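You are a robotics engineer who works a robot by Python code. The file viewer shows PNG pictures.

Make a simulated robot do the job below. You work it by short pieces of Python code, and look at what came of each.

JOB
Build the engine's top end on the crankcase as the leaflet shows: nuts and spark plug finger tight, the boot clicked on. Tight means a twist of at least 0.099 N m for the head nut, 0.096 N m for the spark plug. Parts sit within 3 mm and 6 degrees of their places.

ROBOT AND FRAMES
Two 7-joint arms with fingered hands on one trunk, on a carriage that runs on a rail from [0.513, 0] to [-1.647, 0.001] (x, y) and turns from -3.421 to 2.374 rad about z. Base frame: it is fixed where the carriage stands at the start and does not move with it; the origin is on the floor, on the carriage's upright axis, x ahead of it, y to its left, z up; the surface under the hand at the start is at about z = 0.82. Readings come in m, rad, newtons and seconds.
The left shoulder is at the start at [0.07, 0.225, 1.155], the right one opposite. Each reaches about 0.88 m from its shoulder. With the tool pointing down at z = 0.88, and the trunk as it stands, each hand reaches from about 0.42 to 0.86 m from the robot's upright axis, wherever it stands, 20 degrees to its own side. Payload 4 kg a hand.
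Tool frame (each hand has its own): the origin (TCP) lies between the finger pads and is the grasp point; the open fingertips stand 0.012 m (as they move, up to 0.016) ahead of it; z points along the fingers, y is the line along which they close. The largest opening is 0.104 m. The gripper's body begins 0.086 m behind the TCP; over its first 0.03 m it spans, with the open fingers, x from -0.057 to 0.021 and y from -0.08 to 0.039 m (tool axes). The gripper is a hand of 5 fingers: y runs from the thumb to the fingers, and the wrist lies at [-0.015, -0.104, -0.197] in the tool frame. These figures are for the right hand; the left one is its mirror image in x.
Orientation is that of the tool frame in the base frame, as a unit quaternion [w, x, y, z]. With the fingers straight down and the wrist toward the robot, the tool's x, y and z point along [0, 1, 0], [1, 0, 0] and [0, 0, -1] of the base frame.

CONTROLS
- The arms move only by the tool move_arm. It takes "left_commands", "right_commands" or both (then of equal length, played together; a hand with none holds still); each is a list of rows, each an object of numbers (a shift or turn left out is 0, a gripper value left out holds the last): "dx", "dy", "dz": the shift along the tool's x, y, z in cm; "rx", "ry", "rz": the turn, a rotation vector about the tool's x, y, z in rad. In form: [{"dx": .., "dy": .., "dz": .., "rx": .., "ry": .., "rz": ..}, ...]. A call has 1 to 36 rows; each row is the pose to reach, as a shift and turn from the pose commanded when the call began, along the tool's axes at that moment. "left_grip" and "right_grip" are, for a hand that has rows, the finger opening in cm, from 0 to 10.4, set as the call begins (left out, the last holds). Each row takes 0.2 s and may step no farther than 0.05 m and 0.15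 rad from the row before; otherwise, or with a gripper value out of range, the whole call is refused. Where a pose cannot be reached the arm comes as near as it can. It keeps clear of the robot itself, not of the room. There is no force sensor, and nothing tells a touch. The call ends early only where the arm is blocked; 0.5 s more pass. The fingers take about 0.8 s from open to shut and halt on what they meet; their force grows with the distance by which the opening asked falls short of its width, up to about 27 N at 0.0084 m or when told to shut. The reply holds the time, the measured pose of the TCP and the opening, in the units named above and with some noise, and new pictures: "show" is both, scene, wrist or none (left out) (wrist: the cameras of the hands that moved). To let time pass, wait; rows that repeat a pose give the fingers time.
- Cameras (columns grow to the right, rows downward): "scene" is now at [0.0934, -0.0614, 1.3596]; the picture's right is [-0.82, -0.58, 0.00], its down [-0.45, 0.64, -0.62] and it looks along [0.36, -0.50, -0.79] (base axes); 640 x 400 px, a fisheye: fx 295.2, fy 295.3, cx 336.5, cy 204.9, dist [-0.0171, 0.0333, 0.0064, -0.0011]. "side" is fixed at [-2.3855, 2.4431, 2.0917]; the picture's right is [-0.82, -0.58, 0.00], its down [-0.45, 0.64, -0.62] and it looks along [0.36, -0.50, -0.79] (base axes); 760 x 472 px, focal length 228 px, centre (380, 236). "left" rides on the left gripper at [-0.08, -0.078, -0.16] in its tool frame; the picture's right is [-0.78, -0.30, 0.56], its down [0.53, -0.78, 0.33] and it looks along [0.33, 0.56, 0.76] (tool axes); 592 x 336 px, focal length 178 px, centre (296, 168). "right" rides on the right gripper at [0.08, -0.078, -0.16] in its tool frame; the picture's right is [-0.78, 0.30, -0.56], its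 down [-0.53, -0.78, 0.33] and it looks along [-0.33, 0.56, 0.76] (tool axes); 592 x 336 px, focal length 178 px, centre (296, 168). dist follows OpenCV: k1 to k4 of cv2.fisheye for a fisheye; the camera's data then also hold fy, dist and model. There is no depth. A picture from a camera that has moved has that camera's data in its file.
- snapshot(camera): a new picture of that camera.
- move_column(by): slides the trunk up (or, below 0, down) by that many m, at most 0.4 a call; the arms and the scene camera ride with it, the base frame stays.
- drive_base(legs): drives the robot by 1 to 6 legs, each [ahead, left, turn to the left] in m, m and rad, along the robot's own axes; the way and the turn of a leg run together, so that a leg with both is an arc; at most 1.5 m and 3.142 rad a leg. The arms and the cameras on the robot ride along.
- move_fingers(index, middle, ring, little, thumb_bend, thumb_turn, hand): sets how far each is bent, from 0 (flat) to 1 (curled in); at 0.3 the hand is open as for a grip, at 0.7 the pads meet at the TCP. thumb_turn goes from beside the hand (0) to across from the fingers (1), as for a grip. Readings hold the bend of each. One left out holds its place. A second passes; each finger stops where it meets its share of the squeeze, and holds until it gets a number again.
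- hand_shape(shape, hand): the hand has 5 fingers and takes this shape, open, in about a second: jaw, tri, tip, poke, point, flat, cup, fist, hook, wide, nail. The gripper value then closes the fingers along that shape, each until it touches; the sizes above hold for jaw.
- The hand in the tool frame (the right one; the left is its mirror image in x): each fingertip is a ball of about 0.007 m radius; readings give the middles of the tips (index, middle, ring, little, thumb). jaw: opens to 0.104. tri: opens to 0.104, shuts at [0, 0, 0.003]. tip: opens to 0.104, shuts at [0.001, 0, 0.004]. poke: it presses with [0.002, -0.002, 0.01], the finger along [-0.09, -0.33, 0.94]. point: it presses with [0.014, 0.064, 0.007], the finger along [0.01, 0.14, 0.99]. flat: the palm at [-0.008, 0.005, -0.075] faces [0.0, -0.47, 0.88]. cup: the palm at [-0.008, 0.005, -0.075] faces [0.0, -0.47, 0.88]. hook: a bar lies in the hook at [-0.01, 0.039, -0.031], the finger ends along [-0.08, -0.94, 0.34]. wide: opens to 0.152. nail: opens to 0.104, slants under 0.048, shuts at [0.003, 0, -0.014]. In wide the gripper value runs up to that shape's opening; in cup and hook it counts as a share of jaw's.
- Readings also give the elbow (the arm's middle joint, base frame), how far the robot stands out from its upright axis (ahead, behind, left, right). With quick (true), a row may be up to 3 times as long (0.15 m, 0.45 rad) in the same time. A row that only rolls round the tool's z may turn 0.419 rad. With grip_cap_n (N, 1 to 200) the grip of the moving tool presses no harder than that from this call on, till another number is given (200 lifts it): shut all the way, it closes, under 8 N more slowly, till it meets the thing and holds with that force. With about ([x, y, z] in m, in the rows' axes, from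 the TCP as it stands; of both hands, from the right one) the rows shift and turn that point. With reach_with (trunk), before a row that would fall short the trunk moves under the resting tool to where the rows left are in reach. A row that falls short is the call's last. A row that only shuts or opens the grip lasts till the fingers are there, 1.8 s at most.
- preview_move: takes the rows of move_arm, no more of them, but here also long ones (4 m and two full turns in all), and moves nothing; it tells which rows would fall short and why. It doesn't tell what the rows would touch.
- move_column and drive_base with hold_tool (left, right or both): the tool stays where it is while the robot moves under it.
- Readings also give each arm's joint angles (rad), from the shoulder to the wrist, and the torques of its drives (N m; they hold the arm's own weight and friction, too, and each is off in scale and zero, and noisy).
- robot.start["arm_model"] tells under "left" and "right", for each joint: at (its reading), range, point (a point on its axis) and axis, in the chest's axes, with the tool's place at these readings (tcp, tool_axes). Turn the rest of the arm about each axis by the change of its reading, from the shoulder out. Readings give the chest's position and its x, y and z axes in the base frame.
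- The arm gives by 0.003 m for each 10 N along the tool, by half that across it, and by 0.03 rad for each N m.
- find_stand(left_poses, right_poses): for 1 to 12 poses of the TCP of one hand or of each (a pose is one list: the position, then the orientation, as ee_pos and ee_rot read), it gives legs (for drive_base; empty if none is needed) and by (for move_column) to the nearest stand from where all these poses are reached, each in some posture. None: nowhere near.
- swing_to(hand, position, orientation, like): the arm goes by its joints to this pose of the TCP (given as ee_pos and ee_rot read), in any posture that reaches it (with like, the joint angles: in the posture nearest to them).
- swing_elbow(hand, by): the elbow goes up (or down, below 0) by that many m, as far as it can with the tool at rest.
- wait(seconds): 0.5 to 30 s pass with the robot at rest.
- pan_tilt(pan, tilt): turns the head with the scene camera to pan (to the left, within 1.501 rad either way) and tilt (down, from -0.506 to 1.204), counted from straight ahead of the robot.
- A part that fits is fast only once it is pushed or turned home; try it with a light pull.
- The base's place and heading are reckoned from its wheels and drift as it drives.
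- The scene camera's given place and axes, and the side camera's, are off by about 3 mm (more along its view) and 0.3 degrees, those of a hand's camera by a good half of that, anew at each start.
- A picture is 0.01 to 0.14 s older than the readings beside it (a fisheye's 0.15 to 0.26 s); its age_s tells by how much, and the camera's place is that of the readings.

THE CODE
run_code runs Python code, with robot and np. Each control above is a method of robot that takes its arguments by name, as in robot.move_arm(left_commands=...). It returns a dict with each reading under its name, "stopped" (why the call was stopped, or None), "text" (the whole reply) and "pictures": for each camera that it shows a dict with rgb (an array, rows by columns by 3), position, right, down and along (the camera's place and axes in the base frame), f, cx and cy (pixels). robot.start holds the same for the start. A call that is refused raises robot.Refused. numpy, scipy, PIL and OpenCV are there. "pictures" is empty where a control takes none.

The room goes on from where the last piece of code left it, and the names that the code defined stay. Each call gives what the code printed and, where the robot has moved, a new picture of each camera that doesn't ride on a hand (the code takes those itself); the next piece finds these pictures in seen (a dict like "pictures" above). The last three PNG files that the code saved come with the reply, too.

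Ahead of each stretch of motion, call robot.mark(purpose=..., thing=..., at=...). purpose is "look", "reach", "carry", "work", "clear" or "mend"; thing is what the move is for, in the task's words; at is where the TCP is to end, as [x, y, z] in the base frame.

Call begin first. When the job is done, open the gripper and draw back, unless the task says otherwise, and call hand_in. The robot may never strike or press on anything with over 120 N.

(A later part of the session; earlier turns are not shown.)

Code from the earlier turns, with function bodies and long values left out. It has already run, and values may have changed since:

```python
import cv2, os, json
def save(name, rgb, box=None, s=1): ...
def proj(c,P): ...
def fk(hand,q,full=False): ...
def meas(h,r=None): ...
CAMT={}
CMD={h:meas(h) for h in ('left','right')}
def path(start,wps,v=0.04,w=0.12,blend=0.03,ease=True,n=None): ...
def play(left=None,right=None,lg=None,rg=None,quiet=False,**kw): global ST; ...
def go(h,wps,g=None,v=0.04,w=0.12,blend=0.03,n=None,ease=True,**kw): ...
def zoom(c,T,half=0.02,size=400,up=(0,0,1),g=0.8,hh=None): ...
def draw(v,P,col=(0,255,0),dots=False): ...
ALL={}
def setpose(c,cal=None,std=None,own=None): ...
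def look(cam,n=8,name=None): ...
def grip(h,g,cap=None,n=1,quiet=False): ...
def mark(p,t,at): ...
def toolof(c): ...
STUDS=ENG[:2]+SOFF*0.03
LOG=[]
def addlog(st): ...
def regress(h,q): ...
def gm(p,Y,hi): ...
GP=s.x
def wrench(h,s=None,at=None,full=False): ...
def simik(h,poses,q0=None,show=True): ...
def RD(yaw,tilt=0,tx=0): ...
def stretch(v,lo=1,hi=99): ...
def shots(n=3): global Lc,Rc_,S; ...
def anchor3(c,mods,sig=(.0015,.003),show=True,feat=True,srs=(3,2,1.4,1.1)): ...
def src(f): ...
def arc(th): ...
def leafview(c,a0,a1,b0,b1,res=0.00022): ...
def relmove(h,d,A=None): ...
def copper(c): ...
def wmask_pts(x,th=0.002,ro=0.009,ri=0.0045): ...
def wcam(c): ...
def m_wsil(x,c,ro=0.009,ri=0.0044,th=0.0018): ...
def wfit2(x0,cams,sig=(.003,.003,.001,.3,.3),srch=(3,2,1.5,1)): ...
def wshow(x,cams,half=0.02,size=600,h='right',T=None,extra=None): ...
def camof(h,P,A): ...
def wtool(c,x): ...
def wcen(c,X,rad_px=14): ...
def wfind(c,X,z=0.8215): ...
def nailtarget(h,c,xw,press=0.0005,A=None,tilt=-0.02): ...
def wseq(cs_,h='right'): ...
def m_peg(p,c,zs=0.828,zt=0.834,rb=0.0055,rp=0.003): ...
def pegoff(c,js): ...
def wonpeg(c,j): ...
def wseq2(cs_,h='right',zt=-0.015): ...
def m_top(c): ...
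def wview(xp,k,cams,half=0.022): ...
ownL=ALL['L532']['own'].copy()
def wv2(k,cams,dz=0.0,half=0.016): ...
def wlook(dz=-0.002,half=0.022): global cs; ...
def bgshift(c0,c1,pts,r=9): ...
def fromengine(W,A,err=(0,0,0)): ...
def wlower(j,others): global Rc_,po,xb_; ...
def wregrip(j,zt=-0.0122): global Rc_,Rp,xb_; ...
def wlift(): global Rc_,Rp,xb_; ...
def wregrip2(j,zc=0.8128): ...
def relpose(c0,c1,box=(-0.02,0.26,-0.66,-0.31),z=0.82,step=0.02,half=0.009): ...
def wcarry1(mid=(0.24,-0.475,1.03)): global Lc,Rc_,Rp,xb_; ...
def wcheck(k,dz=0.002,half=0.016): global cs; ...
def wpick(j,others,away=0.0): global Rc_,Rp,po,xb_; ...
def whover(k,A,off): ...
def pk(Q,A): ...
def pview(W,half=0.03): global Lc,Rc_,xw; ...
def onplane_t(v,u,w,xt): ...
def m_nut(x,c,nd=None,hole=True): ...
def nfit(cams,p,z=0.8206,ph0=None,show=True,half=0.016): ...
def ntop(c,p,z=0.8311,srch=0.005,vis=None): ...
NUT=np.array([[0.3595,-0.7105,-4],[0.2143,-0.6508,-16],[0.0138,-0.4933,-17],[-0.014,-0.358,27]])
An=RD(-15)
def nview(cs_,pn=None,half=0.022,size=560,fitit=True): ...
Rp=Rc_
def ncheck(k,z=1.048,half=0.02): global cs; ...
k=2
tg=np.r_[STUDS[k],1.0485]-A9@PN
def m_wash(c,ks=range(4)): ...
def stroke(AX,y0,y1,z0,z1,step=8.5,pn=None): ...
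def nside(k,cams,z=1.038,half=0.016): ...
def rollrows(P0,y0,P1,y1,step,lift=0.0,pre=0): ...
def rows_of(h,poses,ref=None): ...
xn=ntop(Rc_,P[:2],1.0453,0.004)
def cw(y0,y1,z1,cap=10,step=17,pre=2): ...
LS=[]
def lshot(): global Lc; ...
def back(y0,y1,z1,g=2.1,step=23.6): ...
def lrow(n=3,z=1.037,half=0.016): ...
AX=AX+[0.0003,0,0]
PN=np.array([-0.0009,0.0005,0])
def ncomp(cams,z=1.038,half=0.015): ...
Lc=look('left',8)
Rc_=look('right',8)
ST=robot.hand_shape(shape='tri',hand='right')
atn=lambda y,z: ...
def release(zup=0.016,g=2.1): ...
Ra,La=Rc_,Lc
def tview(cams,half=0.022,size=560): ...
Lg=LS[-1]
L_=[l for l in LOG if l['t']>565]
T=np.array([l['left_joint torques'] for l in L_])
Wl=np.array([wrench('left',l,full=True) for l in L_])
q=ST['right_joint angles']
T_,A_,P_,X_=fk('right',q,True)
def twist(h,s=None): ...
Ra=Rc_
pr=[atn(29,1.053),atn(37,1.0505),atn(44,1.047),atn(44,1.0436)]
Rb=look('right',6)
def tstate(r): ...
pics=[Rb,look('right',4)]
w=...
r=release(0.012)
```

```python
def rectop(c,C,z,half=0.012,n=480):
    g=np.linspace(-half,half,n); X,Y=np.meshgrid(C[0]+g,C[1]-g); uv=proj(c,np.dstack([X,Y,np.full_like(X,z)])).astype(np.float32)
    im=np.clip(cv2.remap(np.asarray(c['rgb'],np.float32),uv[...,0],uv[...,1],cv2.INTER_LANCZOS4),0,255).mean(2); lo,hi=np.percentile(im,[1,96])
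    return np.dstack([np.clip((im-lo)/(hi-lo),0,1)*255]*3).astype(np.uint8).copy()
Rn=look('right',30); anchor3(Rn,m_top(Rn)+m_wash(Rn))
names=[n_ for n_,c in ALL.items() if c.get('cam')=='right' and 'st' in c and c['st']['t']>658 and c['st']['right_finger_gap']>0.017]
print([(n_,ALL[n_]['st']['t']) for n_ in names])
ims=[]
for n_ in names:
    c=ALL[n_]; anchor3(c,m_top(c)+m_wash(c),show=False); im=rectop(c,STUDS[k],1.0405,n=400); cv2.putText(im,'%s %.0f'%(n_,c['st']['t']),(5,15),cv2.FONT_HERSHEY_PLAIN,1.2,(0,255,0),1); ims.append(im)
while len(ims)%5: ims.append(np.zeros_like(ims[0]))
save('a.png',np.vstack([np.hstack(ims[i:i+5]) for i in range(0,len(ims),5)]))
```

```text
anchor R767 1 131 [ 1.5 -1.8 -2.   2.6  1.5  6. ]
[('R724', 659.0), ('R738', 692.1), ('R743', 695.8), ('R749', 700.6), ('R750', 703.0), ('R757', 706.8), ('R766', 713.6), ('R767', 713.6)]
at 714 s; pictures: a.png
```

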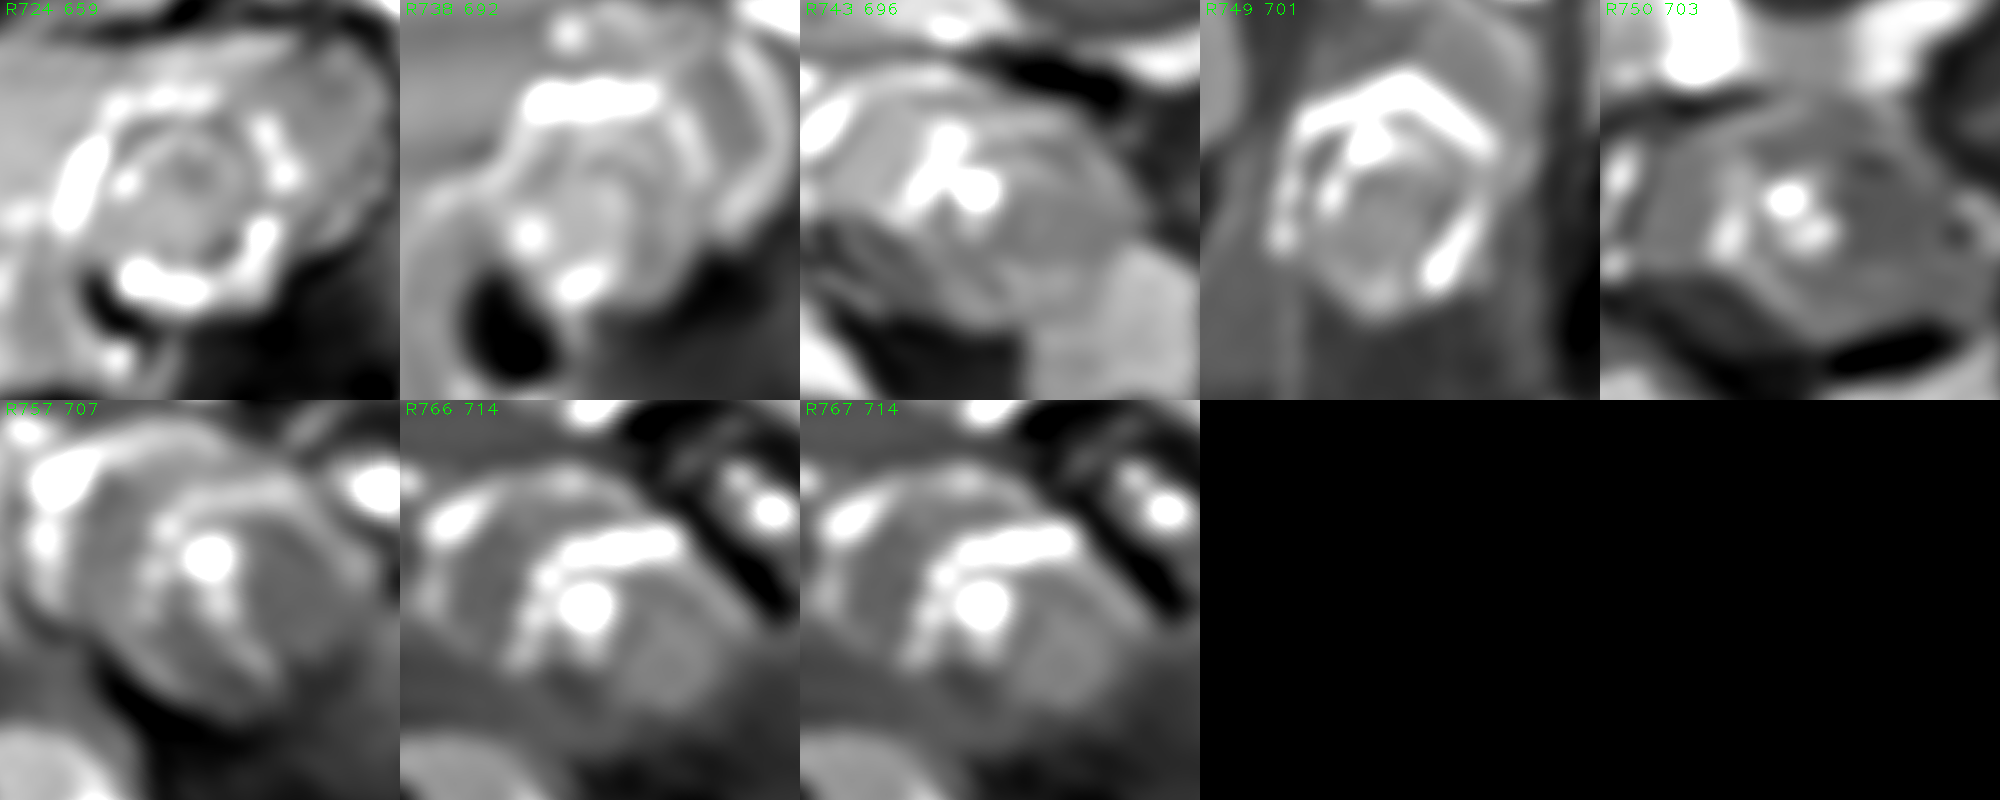

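```python
u2=lambda a:np.array([np.cos(np.radians(a)),np.sin(np.radians(a)),0.])
nA=39.5; al=30; yT=nA+al-180; AT_=RD(yT); TH=np.array([0.0002,-0.0188,0.0])
AXs=np.r_[AX[:2],0]-RD(-90)@PN+RD(-90)@np.array([-0.001,0.0005,0])
Pt=AXs+0.0128*u2(nA)+0.001*u2(nA+90)-0.003*u2(yT)-AT_@TH; Pt[2]=1.0422; print(Pt,AXs)
P0,Ac=CMD['right']; y0=16
ss=[0.05,0.17,0.33,0.49,0.65,0.81,0.94,1.0]
pr=[(np.r_[(P0+(Pt-P0)*min(1,(i+1)/8))[:2],P0[2]-0.0004*i],RD(y0+(yT-y0)*s)) for i,s in enumerate(ss)]+[(np.r_[Pt[:2],1.046],AT_),(Pt,AT_)]
print(robot.preview_move(right_commands=rows_of('right',pr))['text'][:200])
mark('reach','head nut',Pt); r=play(right=pr,rg=2.1); t,w=tstate(r); w0=w
cs=shots(10); Lc['own']=ownL.copy(); setpose(Lc); anchor3(Rc_,m_top(Rc_)+m_wash(Rc_)); vs=nside(k,(Rc_,Lc),1.038,0.024)
```

```text
[ 0.3321 -0.4255  1.0422] [ 0.3286 -0.4197  0.    ]
every row is in reach
right fingertips at the last pose, as now bent (base frame): [[0.333, -0.444, 1.038], [0.316, -0.439, 1.038], [0.31, -0.41, 1.097], [0.3, -0.406, 1.104], [0.337, -0.409, 1.039]]
t 716.1 stopped: None
  right [ 0.3297 -0.4252  1.0443] err [-2.4  0.3  2.1] [-0.6 -0.  -0.1] gap 0.0211 F [ 1.   1.8 -7.6] q [1.15, 0.11, -1.64, 1.91, 0.58, -1.96, 2.08]
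716.1 tips [[8.9, 17.4, 2.7], [-9.4, 18.3, 4.2], [0.0, -17.9, 3.0]] F_t [ 0.3 -1.8  7.6] twist -0.094 z 1.0443
  anchor R771 3 214 [-0.3 -1.1 -2.5 -0.1  0.5 -1.5]
at 716 s; pictures: scene, side, a.png
```

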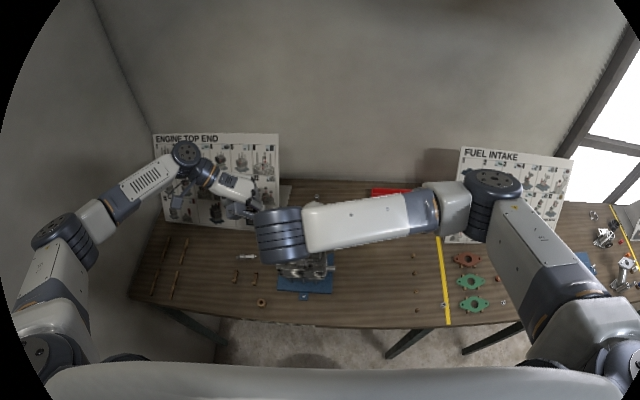

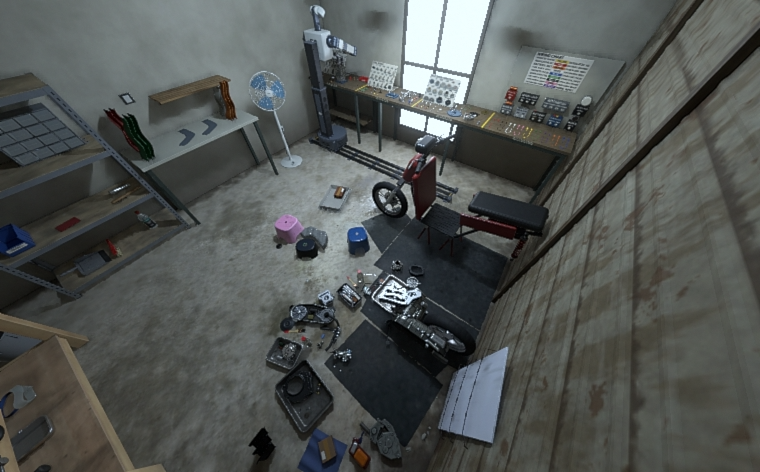

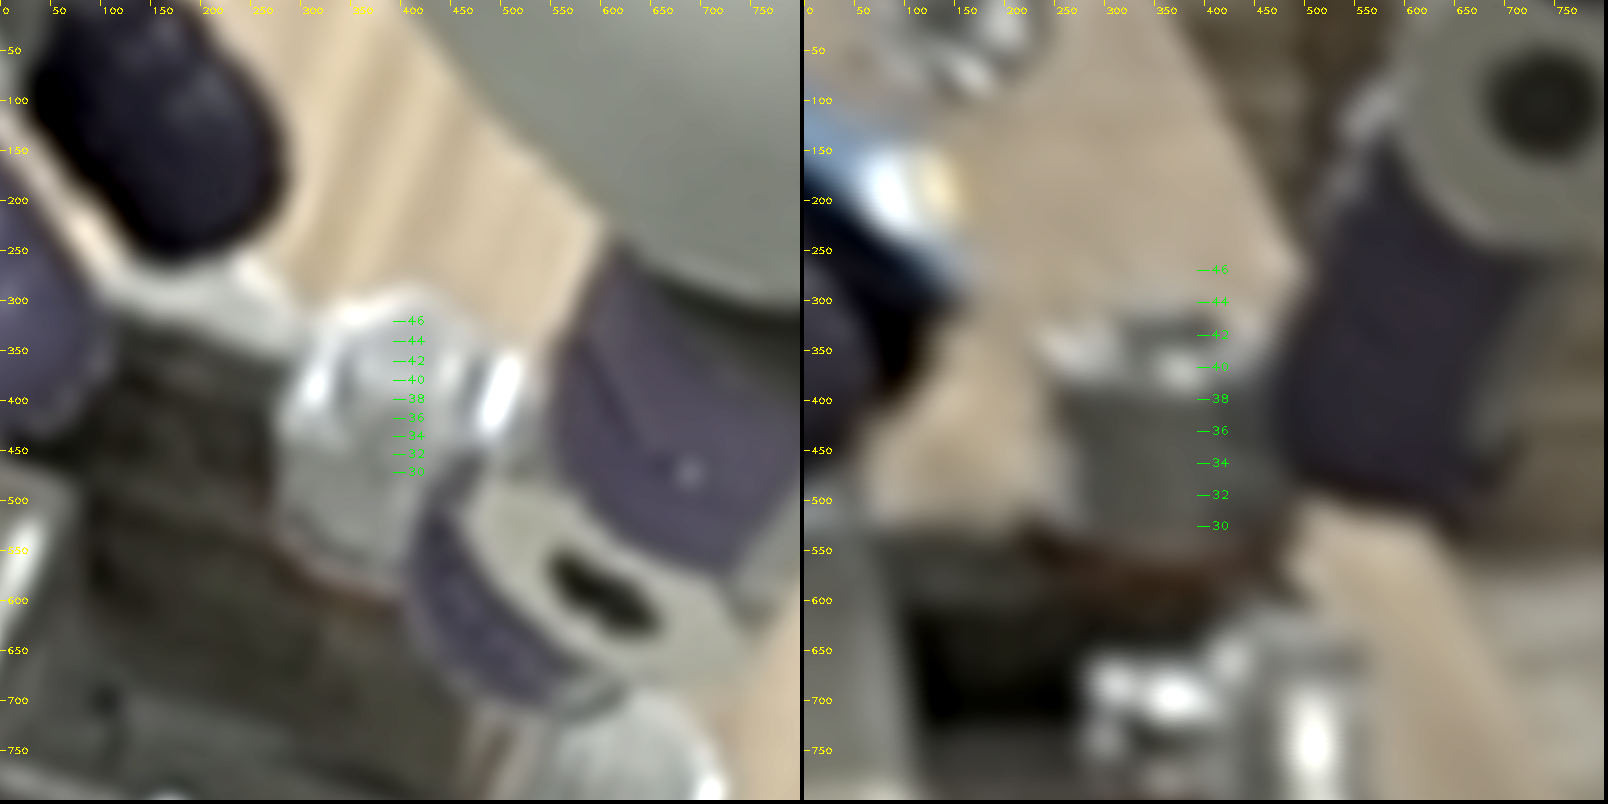

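```python
nA=219.5; y0=yT; yT=nA+al-180; AT_=RD(yT)
Pt=AXs+[-0.0003,0,0]+0.0128*u2(nA)+0.001*u2(nA+90)-0.003*u2(yT)-AT_@TH; Pt[2]=1.0428; print(Pt)
P0,Ac=CMD['right']; ss=np.r_[0.04,np.linspace(0.04,0.96,9)[1:],1.0]
pr=[(P0+[0,0,0.006],Ac),(P0+[0,0,0.0135],Ac)]+[(np.r_[(P0+(Pt-P0)*(i+1)/10)[:2],P0[2]+0.0135],RD(y0+(yT-y0)*s)) for i,s in enumerate(ss)]+[(np.r_[Pt[:2],1.048],AT_),(Pt,AT_)]
mark('mend','head nut',Pt); r=play(right=pr); t,w=tstate(r); w0=w
cs=shots(10); Lc['own']=ownL.copy(); setpose(Lc); anchor3(Rc_,m_top(Rc_)+m_wash(Rc_)); vs=nside(k,(Rc_,Lc),1.038,0.024)
```

```text
[ 0.3247 -0.4138  1.0428]
t 719.6 stopped: None
  right [ 0.3239 -0.4151  1.0427] err [-0.8 -1.3 -0.1] [-0.1  0.   0.1] gap 0.0195 F [-0.4  0.1 -1. ] q [1.36, 0.22, -1.69, 1.43, 2.04, -1.38, -1.63]
719.6 tips [[8.7, 17.0, 4.5], [-9.4, 18.3, 4.2], [0.0, -17.9, 3.0]] F_t [ 0.3 -0.1  1. ] twist -0.068 z 1.0427
  anchor R775 0 141 [-0.9  0.5 -1.8 -0.9  3.7  2.1]
at 720 s; pictures: scene, side, a.png
```

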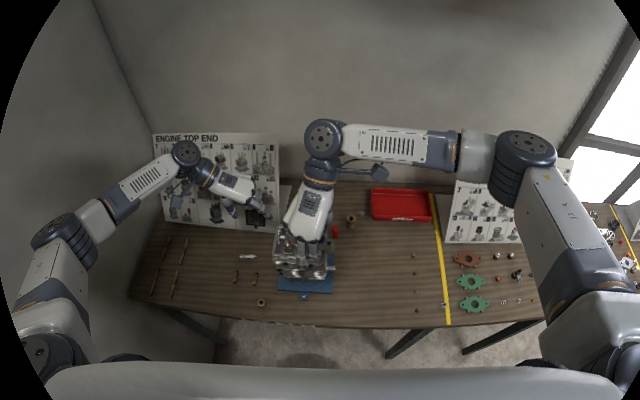

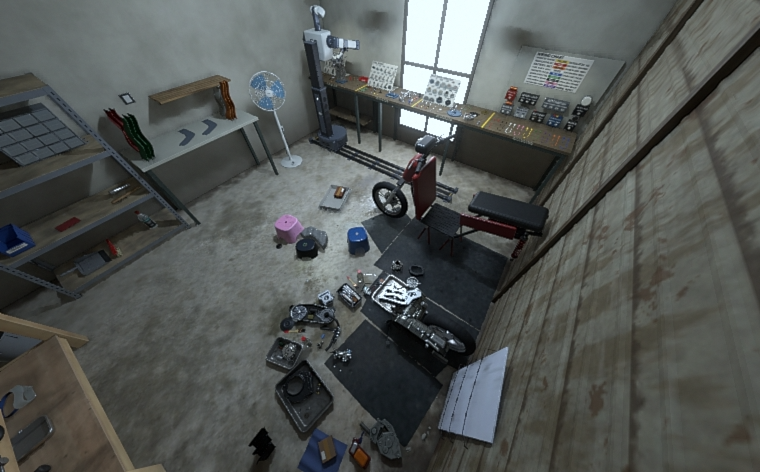

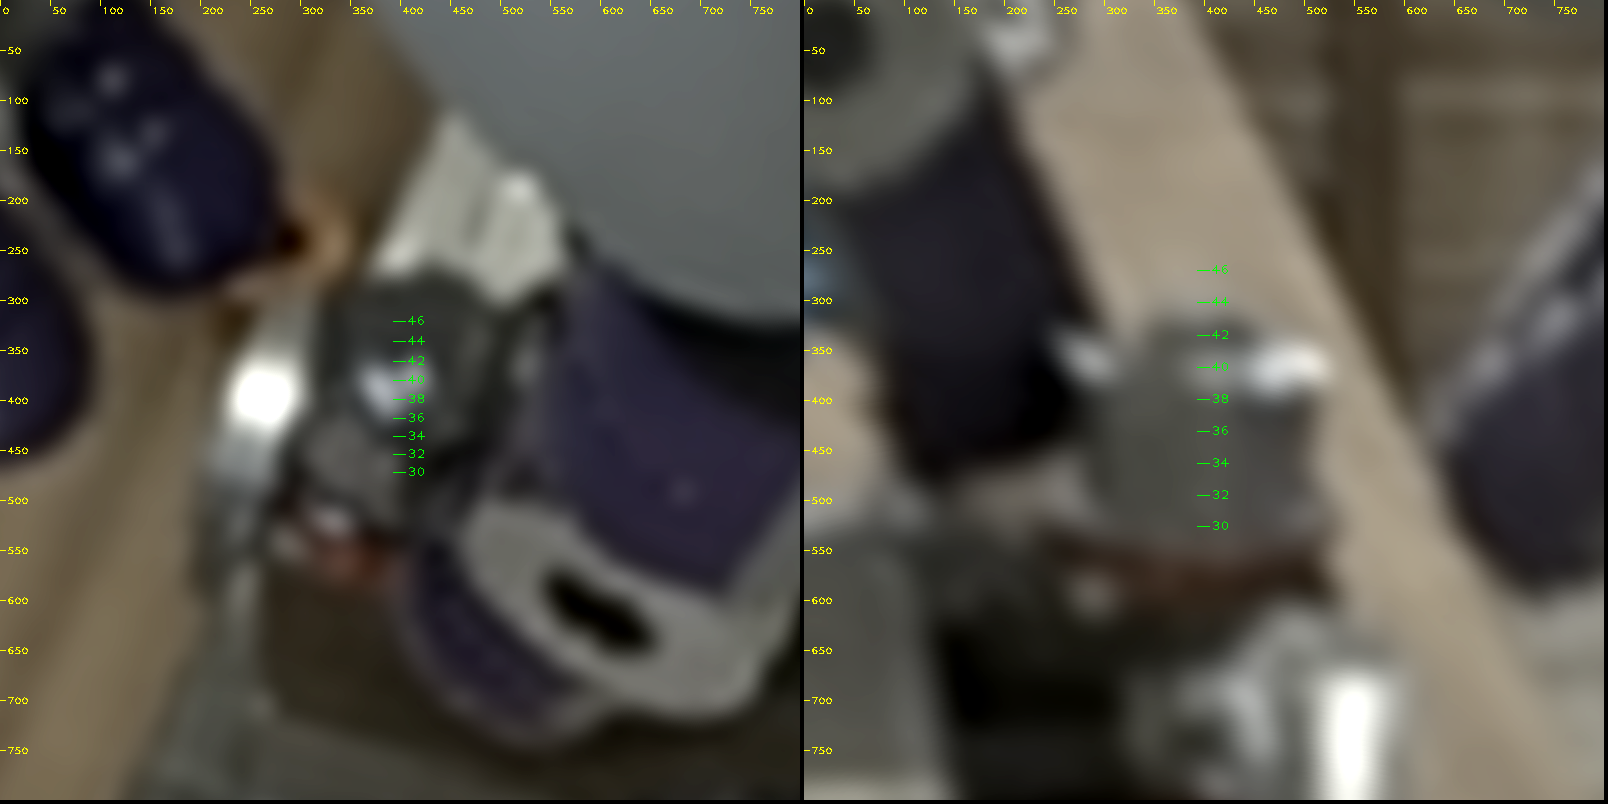

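```python
def tool_anch(c):
    R=np.c_[c['right'],c['down'],c['along']]; A=R@CAMT[c['cam']][1].T; return np.array(c['position'])-A@CAMT[c['cam']][0],A
P,A=tool_anch(Rc_); th=P+A@np.array(ST['right_fingertips'][4])-np.r_[STUDS[k],0]; print('thumb n,t,z',(th@u2(nA)*1000).round(1),(th@u2(nA+90)*1000).round(1),th[2].round(4))
P0,Ac=CMD['right']; d=u2(yT); mark('work','head nut',P0+0.015*d)
r=play(right=[(P0+0.0045*d,Ac),(P0+0.009*d,Ac)],quiet=True); t,w=tstate(r); Ra=look('right',3); La=lshot()
vs=nside(k,(Ra,La),1.038,0.024)
```

```text
thumb n,t,z 13.1 3.7 1.0352
720.5 tips [[8.7, 17.0, 4.5], [-9.4, 18.3, 4.2], [1.8, -21.2, 2.6]] F_t [-0.8  2.3  2.4] twist -0.062 z 1.0432
at 721 s; pictures: scene, side, a.png
```

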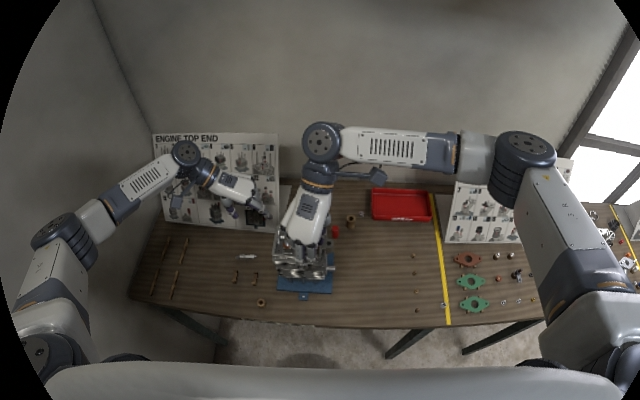

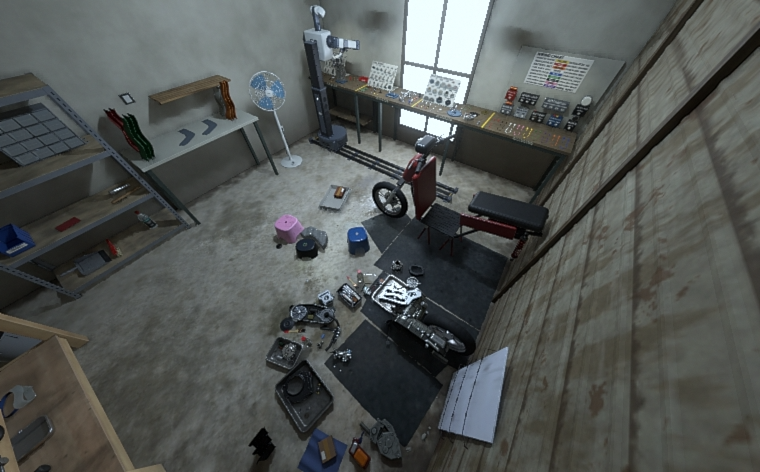

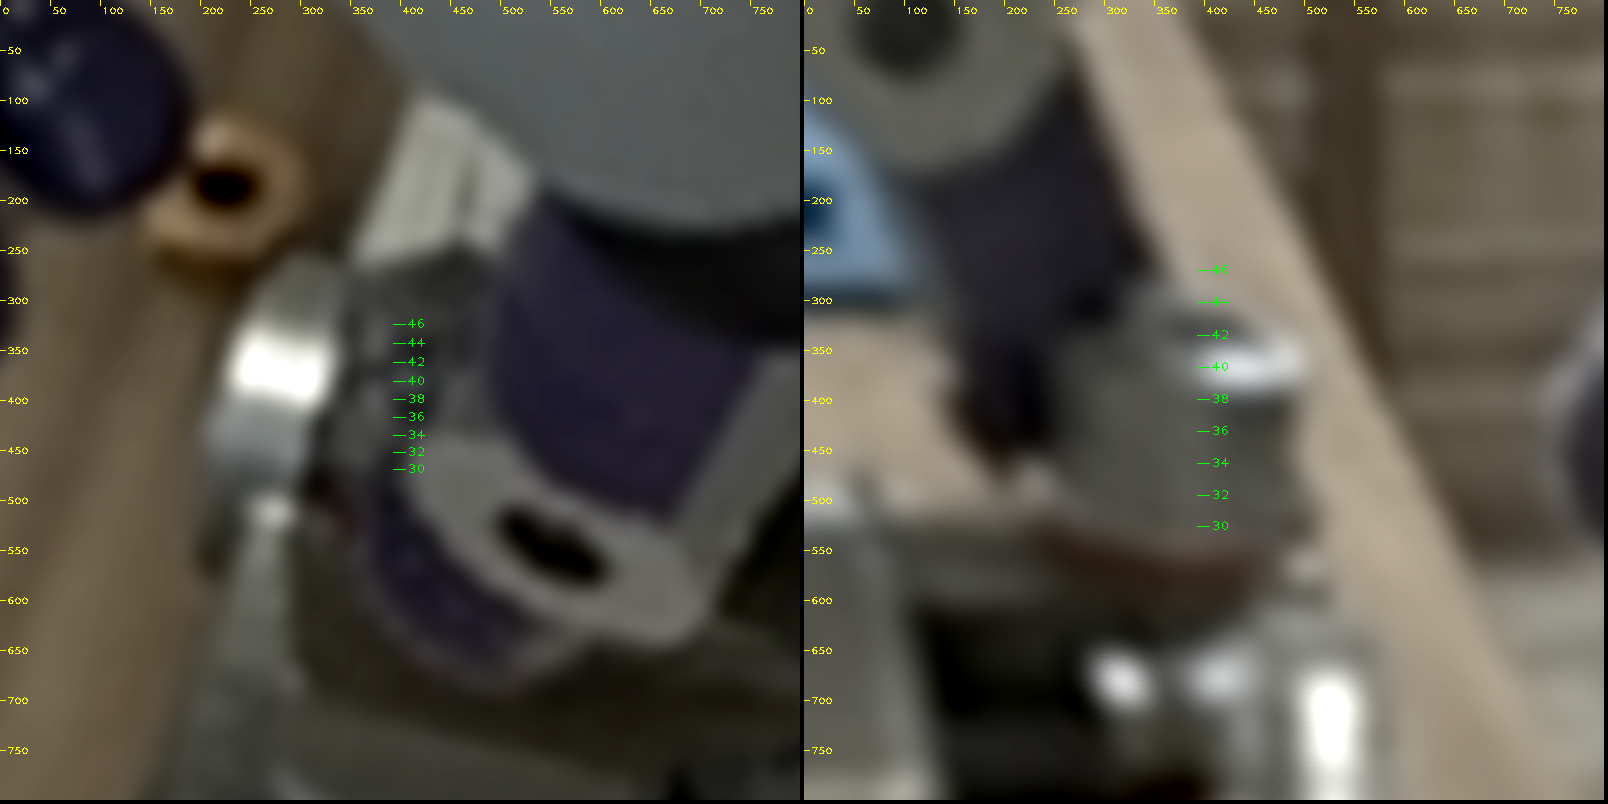

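```python
AXS={2:AX.copy()}
def nhover(i,yaw,via):
    global Rc_,xn,An
    An=RD(yaw); Hn=np.r_[NUT[i,:2],0.850]; P0,Ac=CMD['right']
    wps=via+[(Hn+[0.012,0,0.07],An),(Hn,An)]
    pr=path(CMD['right'],wps,0.045,0.14,0.025); o=simik('right',pr,show=False); print(len(pr),o[:,:7].min(0).round(2),o[:,:7].max(0).round(2))
    mark('reach','head nut',np.r_[NUT[i,:2],0.833]); r=play(right=pr,rg=2.8)
    Rc_=look('right',8); xn=ntop(Rc_,NUT[i,:2],0.8308); P,A=toolof(Rc_); print(xn,np.degrees(xn[3]),(A.T@(xn[:3]-P)*1000).round(1))
    v=stretch(zoom(Rc_,xn[:3]+[0,0,0.012],0.04,500),0.5,99.7); draw(v,m_nut(xn,Rc_)[0],dots=True); save('a.png',v['rgb'])
P0,Ac=CMD['right']
mark('clear','head nut',P0-0.008*d+[0,0,0.025])
nhover(3,-3,[(P0-0.007*d+[0,0,0.004],Ac),(P0-0.008*d+[0,0,0.026],Ac),(np.array([0.22,-0.40,1.06]),RD(45))])
```

```text
13 [ 0.88  0.22 -1.81  1.46  1.86 -1.39 -1.6 ] [ 1.39  1.28 -1.66  1.96  2.12 -0.5  -1.24]
t 723.7 stopped: None
  right [-0.0143 -0.36    0.8505] err [-0.3 -2.   0.5] [0.  0.  0.1] gap 0.0243 F [ 0.1  0.2 -0. ] q [0.85, 1.19, -1.75, 1.68, 2.11, -0.52, -1.61]
[-0.013  -0.3588  0.8206  0.4753] 27.233645550985713 [ 1.9  2.4 31.4]
at 724 s; pictures: scene, side, a.png
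```

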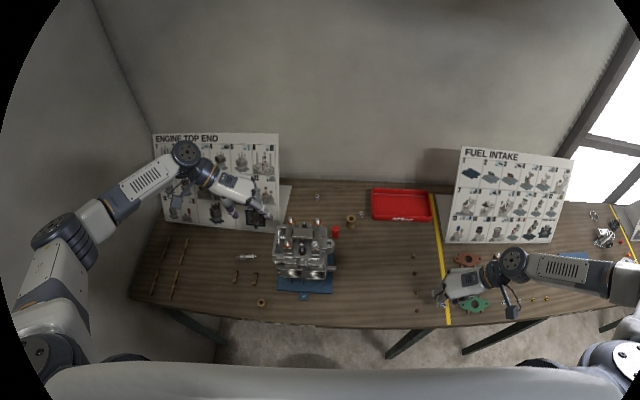

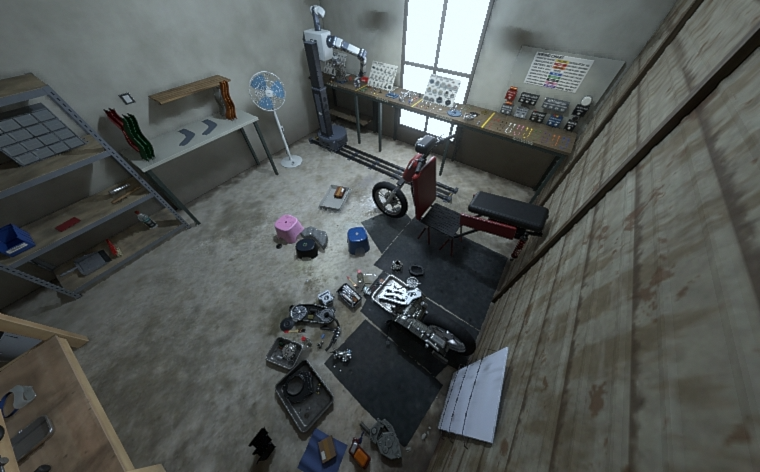

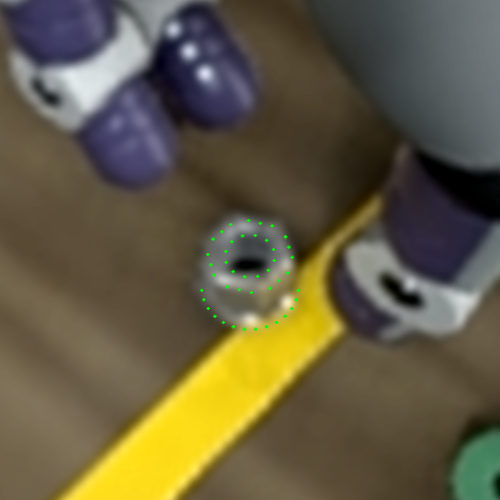

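```python
def npick(yaw,zc=0.8330):
    global Rc_,Rp
    P,A=toolof(Rc_); P0,Ac=CMD['right']; An=RD(yaw); G=P0+(xn[:3]-An@np.array([-0.0003,0.0005,0])-P); G[2]=zc
    r=go('right',[(G,An)],n=3); r=grip('right',0,cap=6); Rp=look('right',6)
    P0,Ac=CMD['right']; mark('carry','head nut',np.r_[STUDS[k],1.05])
    r=play(right=[(P0+[0,0,0.003],Ac),(P0+[0,0,0.009],Ac),(P0+[0,0,0.022],Ac)])
    Rc_=look('right',6); return nview([Rp,Rc_],np.array([-0.0004,0.0,0.0135]))
k=1; pn=npick(-3)
```

```text
t 724.6 stopped: None
  right [-0.0124 -0.3567  0.8331] err [-0.4 -0.7  0.1] [0.  0.  0.1] gap 0.0243 F [ 0.2 -0.1 -0.2] q [0.83, 1.16, -1.77, 1.64, 2.16, -0.49, -1.66]
t 726.0 stopped: None
  right [-0.0124 -0.3567  0.8334] err [-0.4 -0.7  0.4] [0.  0.  0.1] gap 0.0051 F [-0.2  0.2  0. ] q [0.83, 1.16, -1.77, 1.64, 2.16, -0.49, -1.66]
   tips [[0.0081, 0.0072, 0.0043], [-0.0077, 0.0105, 0.0048], [-0.0247, -0.0069, -0.0573], [-0.0355, -0.0081, -0.0643], [0.0011, -0.0127, 0.003]]
t 727.0 stopped: None
  right [-0.0136 -0.3565  0.8557] err [-1.6 -0.5  0.7] [-0.1  0.1  0.1] gap 0.0057 F [-0.4  0.3  0.4] q [0.88, 1.2, -1.78, 1.7, 2.1, -0.51, -1.59]
R779 726.0 nut in tool [-3.  -0.5 13.5] hex-yaw 19 tips [[8.1, 7.2, 4.3], [-7.7, 10.5, 4.8], [1.1, -12.7, 3.0]]
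R780 727.0 nut in tool [-3.8  0.2 13.5] hex-yaw 16 tips [[8.8, 6.3, 3.0], [-9.6, 11.5, 5.0], [1.1, -12.7, 3.0]]
at 727 s; pictures: scene, side, a.png
```

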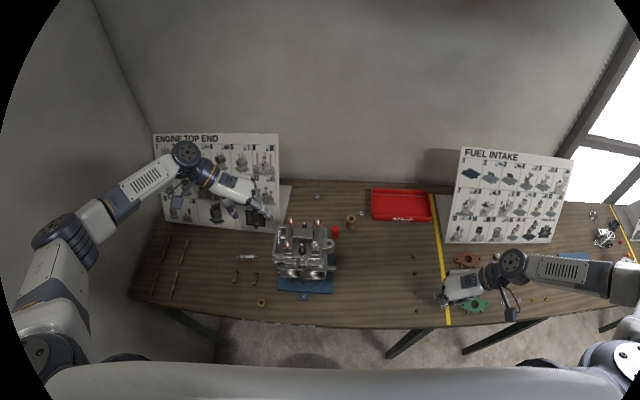

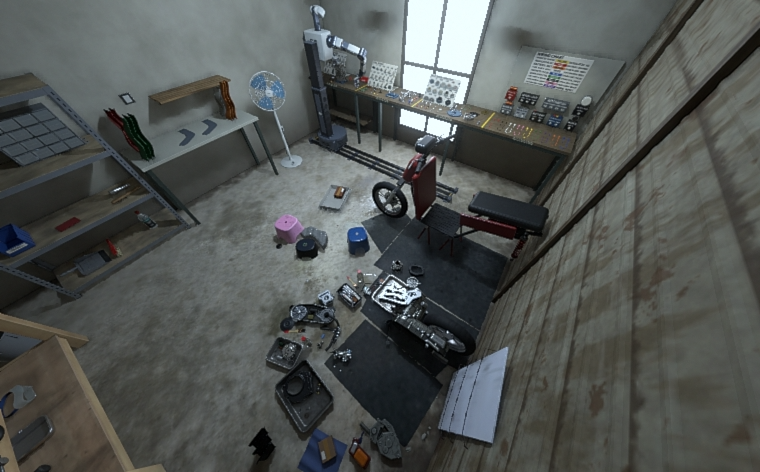

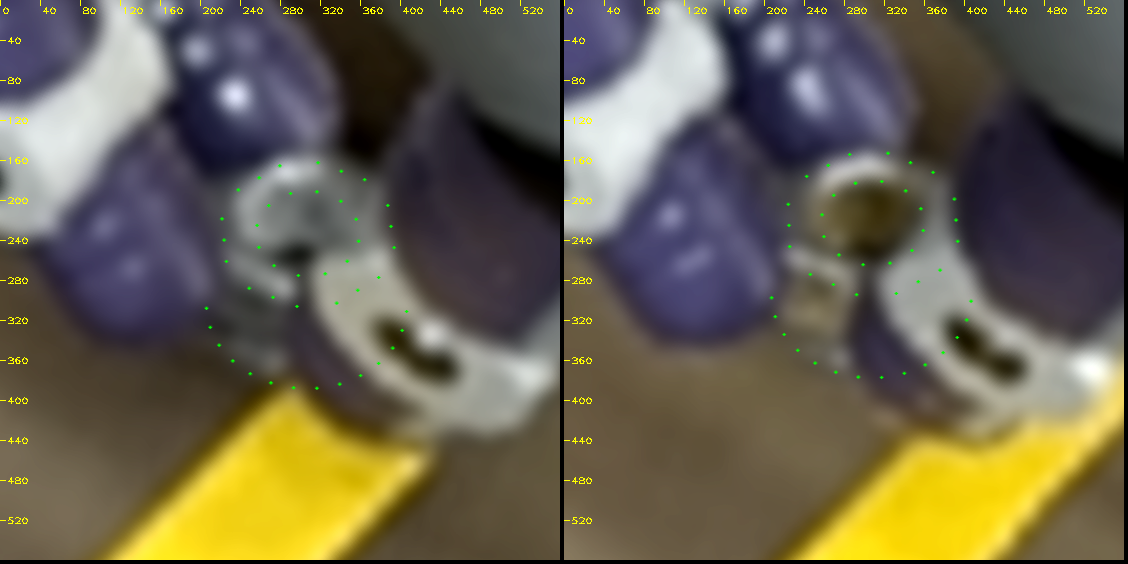

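```python
P0,Ac=CMD['right']; mark('mend','head nut',P0-[0,0,0.022])
r=play(right=[(P0-[0,0,0.013],Ac),(P0-[0,0,0.0218],Ac)],grip_cap_n=2.5)
r=grip('right',2.6)
Rc_=look('right',8); P,A=toolof(Rc_); xn=ntop(Rc_,P[:2],0.8308,0.007); print(xn,np.degrees(xn[3]),(A.T@(xn[:3]-P)*1000).round(1))
v=stretch(zoom(Rc_,xn[:3]+[0,0,0.008],0.03,500),0.5,99.7); draw(v,m_nut(xn,Rc_)[0],dots=True); save('a.png',v['rgb'])
```

```text
t 727.9 stopped: None
  right [-0.0142 -0.358   0.833 ] err [-2.2 -2.  -0.2] [0.  0.  0.1] gap 0.0047 F [-0.5  0.1  0.8] q [0.82, 1.16, -1.75, 1.63, 2.15, -0.5, -1.66]
t 729.1 stopped: None
  right [-0.0143 -0.3579  0.8332] err [-2.3 -1.9  0. ] [-0.1  0.1  0.1] gap 0.0243 F [ 0.   0.2 -0.1] q [0.82, 1.16, -1.75, 1.63, 2.15, -0.5, -1.66]
   tips [[0.0098, 0.0195, 0.0045], [-0.0088, 0.0203, 0.004], [-0.025, -0.007, -0.057], [-0.0354, -0.0077, -0.0631], [-0.0005, -0.0222, 0.0032]]
[-0.0153 -0.3612  0.8206  0.2571] 14.73285598177864 [-3.6 -0.2 13.7]
at 729 s; pictures: scene, side, a.png
```

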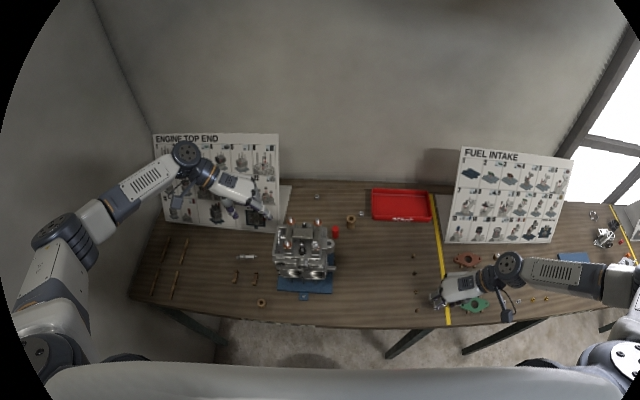

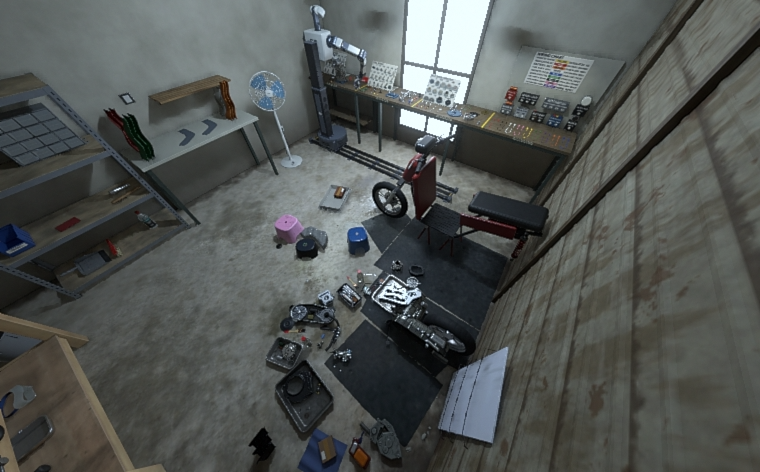

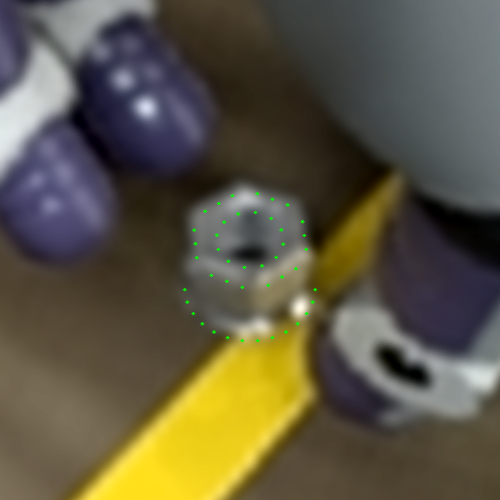

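```python
def ncentre(yaw,tgt=(0.0,0.0015),zc=0.8332):
    global Rc_,xn
    P,A=toolof(Rc_); P0,Ac=CMD['right']; An=RD(yaw); G=P0+(xn[:3]-An@np.r_[tgt,0]-P); G[2]=zc
    r=go('right',[(G,An)],n=3)
    Rc_=look('right',8); P,A=toolof(Rc_); xn=ntop(Rc_,P[:2],P[2]-0.0133+0.0102,0.005); e=A.T@(xn[:3]-P); print('nut in tool',(e*1000).round(1),round(np.degrees(xn[3])-yaw)); return e
def nlift():
    global Rc_,Rp
    r=grip('right',0,cap=4); Rp=look('right',5)
    P0,Ac=CMD['right']; mark('carry','head nut',np.r_[STUDS[k],1.05])
    r=play(right=[(P0+[0,0,0.003],Ac),(P0+[0,0,0.009],Ac),(P0+[0,0,0.022],Ac)],grip_cap_n=3)
    Rc_=look('right',5); return nview([Rp,Rc_],np.array([-0.0004,0.0,0.0135]))
e=ncentre(14.5)
if abs(e[0])<0.001: pn=nlift()
```

```text
t 730.1 stopped: None
  right [-0.0137 -0.3604  0.8334] err [ 0.1 -0.5  0.2] [-0.2 -0.1  0.1] gap 0.024 F [-0.2  0.4 -0.2] q [0.87, 1.09, -1.76, 1.55, 2.13, -0.72, -1.86]
nut in tool [ 0.3 -0.2 13.3] 5
t 731.5 stopped: None
  right [-0.014  -0.3602  0.8333] err [-0.2 -0.3  0.1] [-0.2 -0.   0. ] gap 0.0063 F [ 0.2  0.2 -0.6] q [0.87, 1.09, -1.76, 1.55, 2.12, -0.72, -1.86]
   tips [[0.0079, 0.0101, 0.0045], [-0.0081, 0.0103, 0.0036], [-0.0239, -0.0066, -0.0589], [-0.0367, -0.0079, -0.0651], [0.0, -0.0117, 0.003]]
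t 732.7 stopped: None
  right [-0.0158 -0.3608  0.8576] err [-2.  -0.9  2.4] [ 0.3 -0.2  0.2] gap 0.005 F [-0.1  0.4  1. ] q [0.91, 1.14, -1.75, 1.61, 2.09, -0.75, -1.8]
R783 731.5 nut in tool [-0.7  0.5 13.5] hex-yaw 3 tips [[7.9, 10.1, 4.5], [-8.1, 10.3, 3.6], [0.0, -11.7, 3.0]]
R784 732.7 nut in tool [-0.7  0.5 13.5] hex-yaw 2 tips [[9.5, 8.9, 4.0], [-8.1, 10.3, 3.6], [0.0, -13.2, 2.5]]
at 733 s; pictures: scene, side, a.png
```

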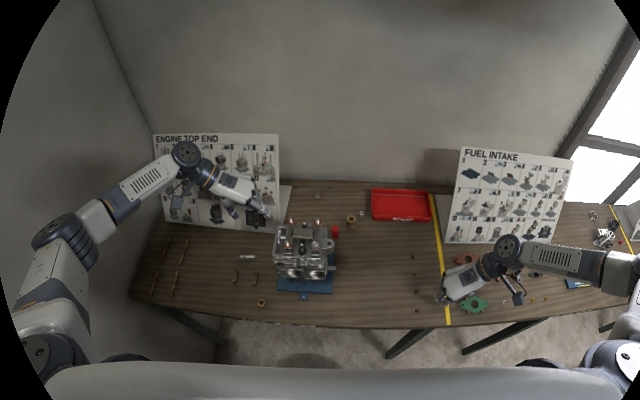

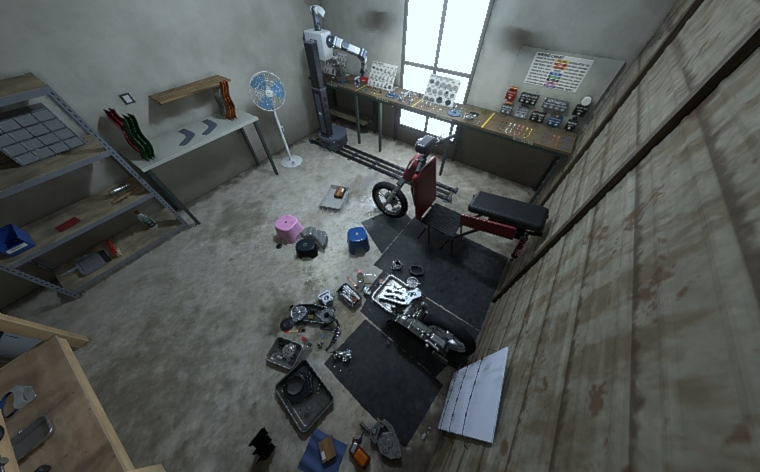

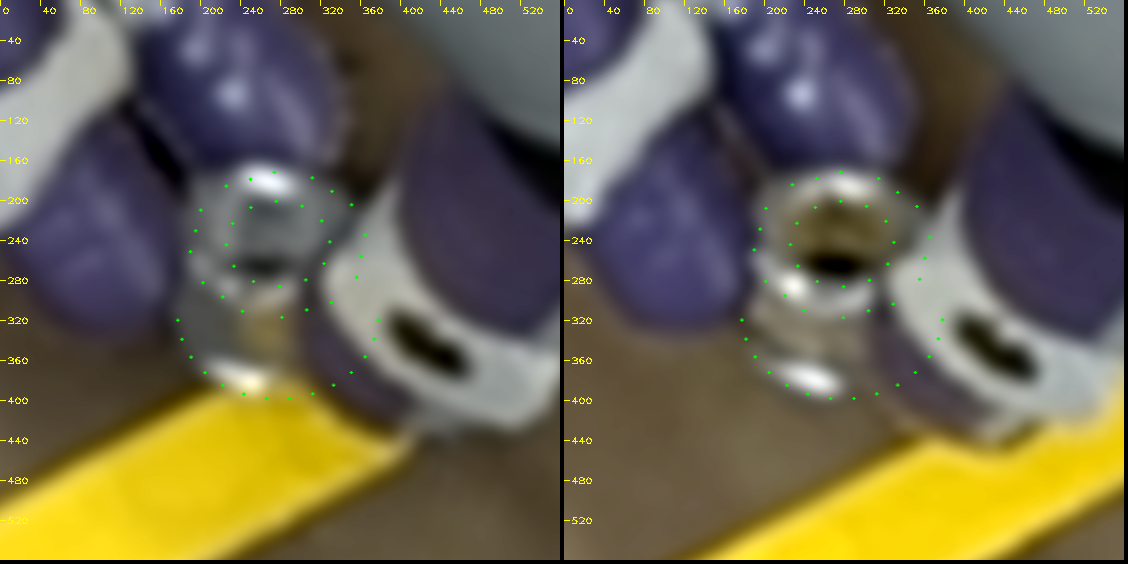

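```python
COFF=np.array([0.0016,-0.0005])
def ncarry(pn_,via,yaw=90,z=1.0592):
    global tg
    A9=RD(yaw); tg=np.r_[STUDS[k]+COFF,z]-A9@np.r_[pn_[:2],0]
    pr=path(CMD['right'],via+[(tg+[-0.008,0,0.016],A9),(tg,A9)],0.042,0.14,0.02); o=simik('right',pr,show=False); print(len(pr),o[:,:7].min(0).round(2),o[:,:7].max(0).round(2))
    mark('carry','head nut',tg); r=play(right=pr); return ncheck(k,1.047)
P0,Ac=CMD['right']
vs=ncarry((-0.0003,0.0006),[(P0+[0.01,-0.005,0.04],RD(22)),(np.array([0.25,-0.46,1.085]),RD(68))])
```

```text
14 [ 0.96 -0.21 -1.76  0.73  1.96 -1.75 -2.15] [ 1.42  1.14 -1.64  1.75  2.09 -0.8  -1.62]
t 736.0 stopped: None
  right [ 0.3859 -0.4813  1.058 ] err [-2.2 -0.7 -1.2] [ 0.2 -0.1  0.2] gap 0.005 F [-0.5  0.  -0.9] q [1.39, -0.22, -1.7, 0.72, 2.05, -1.75, -2.16]
[[9.5, 8.9, 4.0], [-8.1, 10.3, 3.6], [0.0, -13.2, 2.5]]
right right [ 0.71 -0.71  0.  ] px/mm 20.0
left right [-0.13  0.99  0.  ] px/mm 20.0
at 736 s; pictures: scene, side, a.png
```

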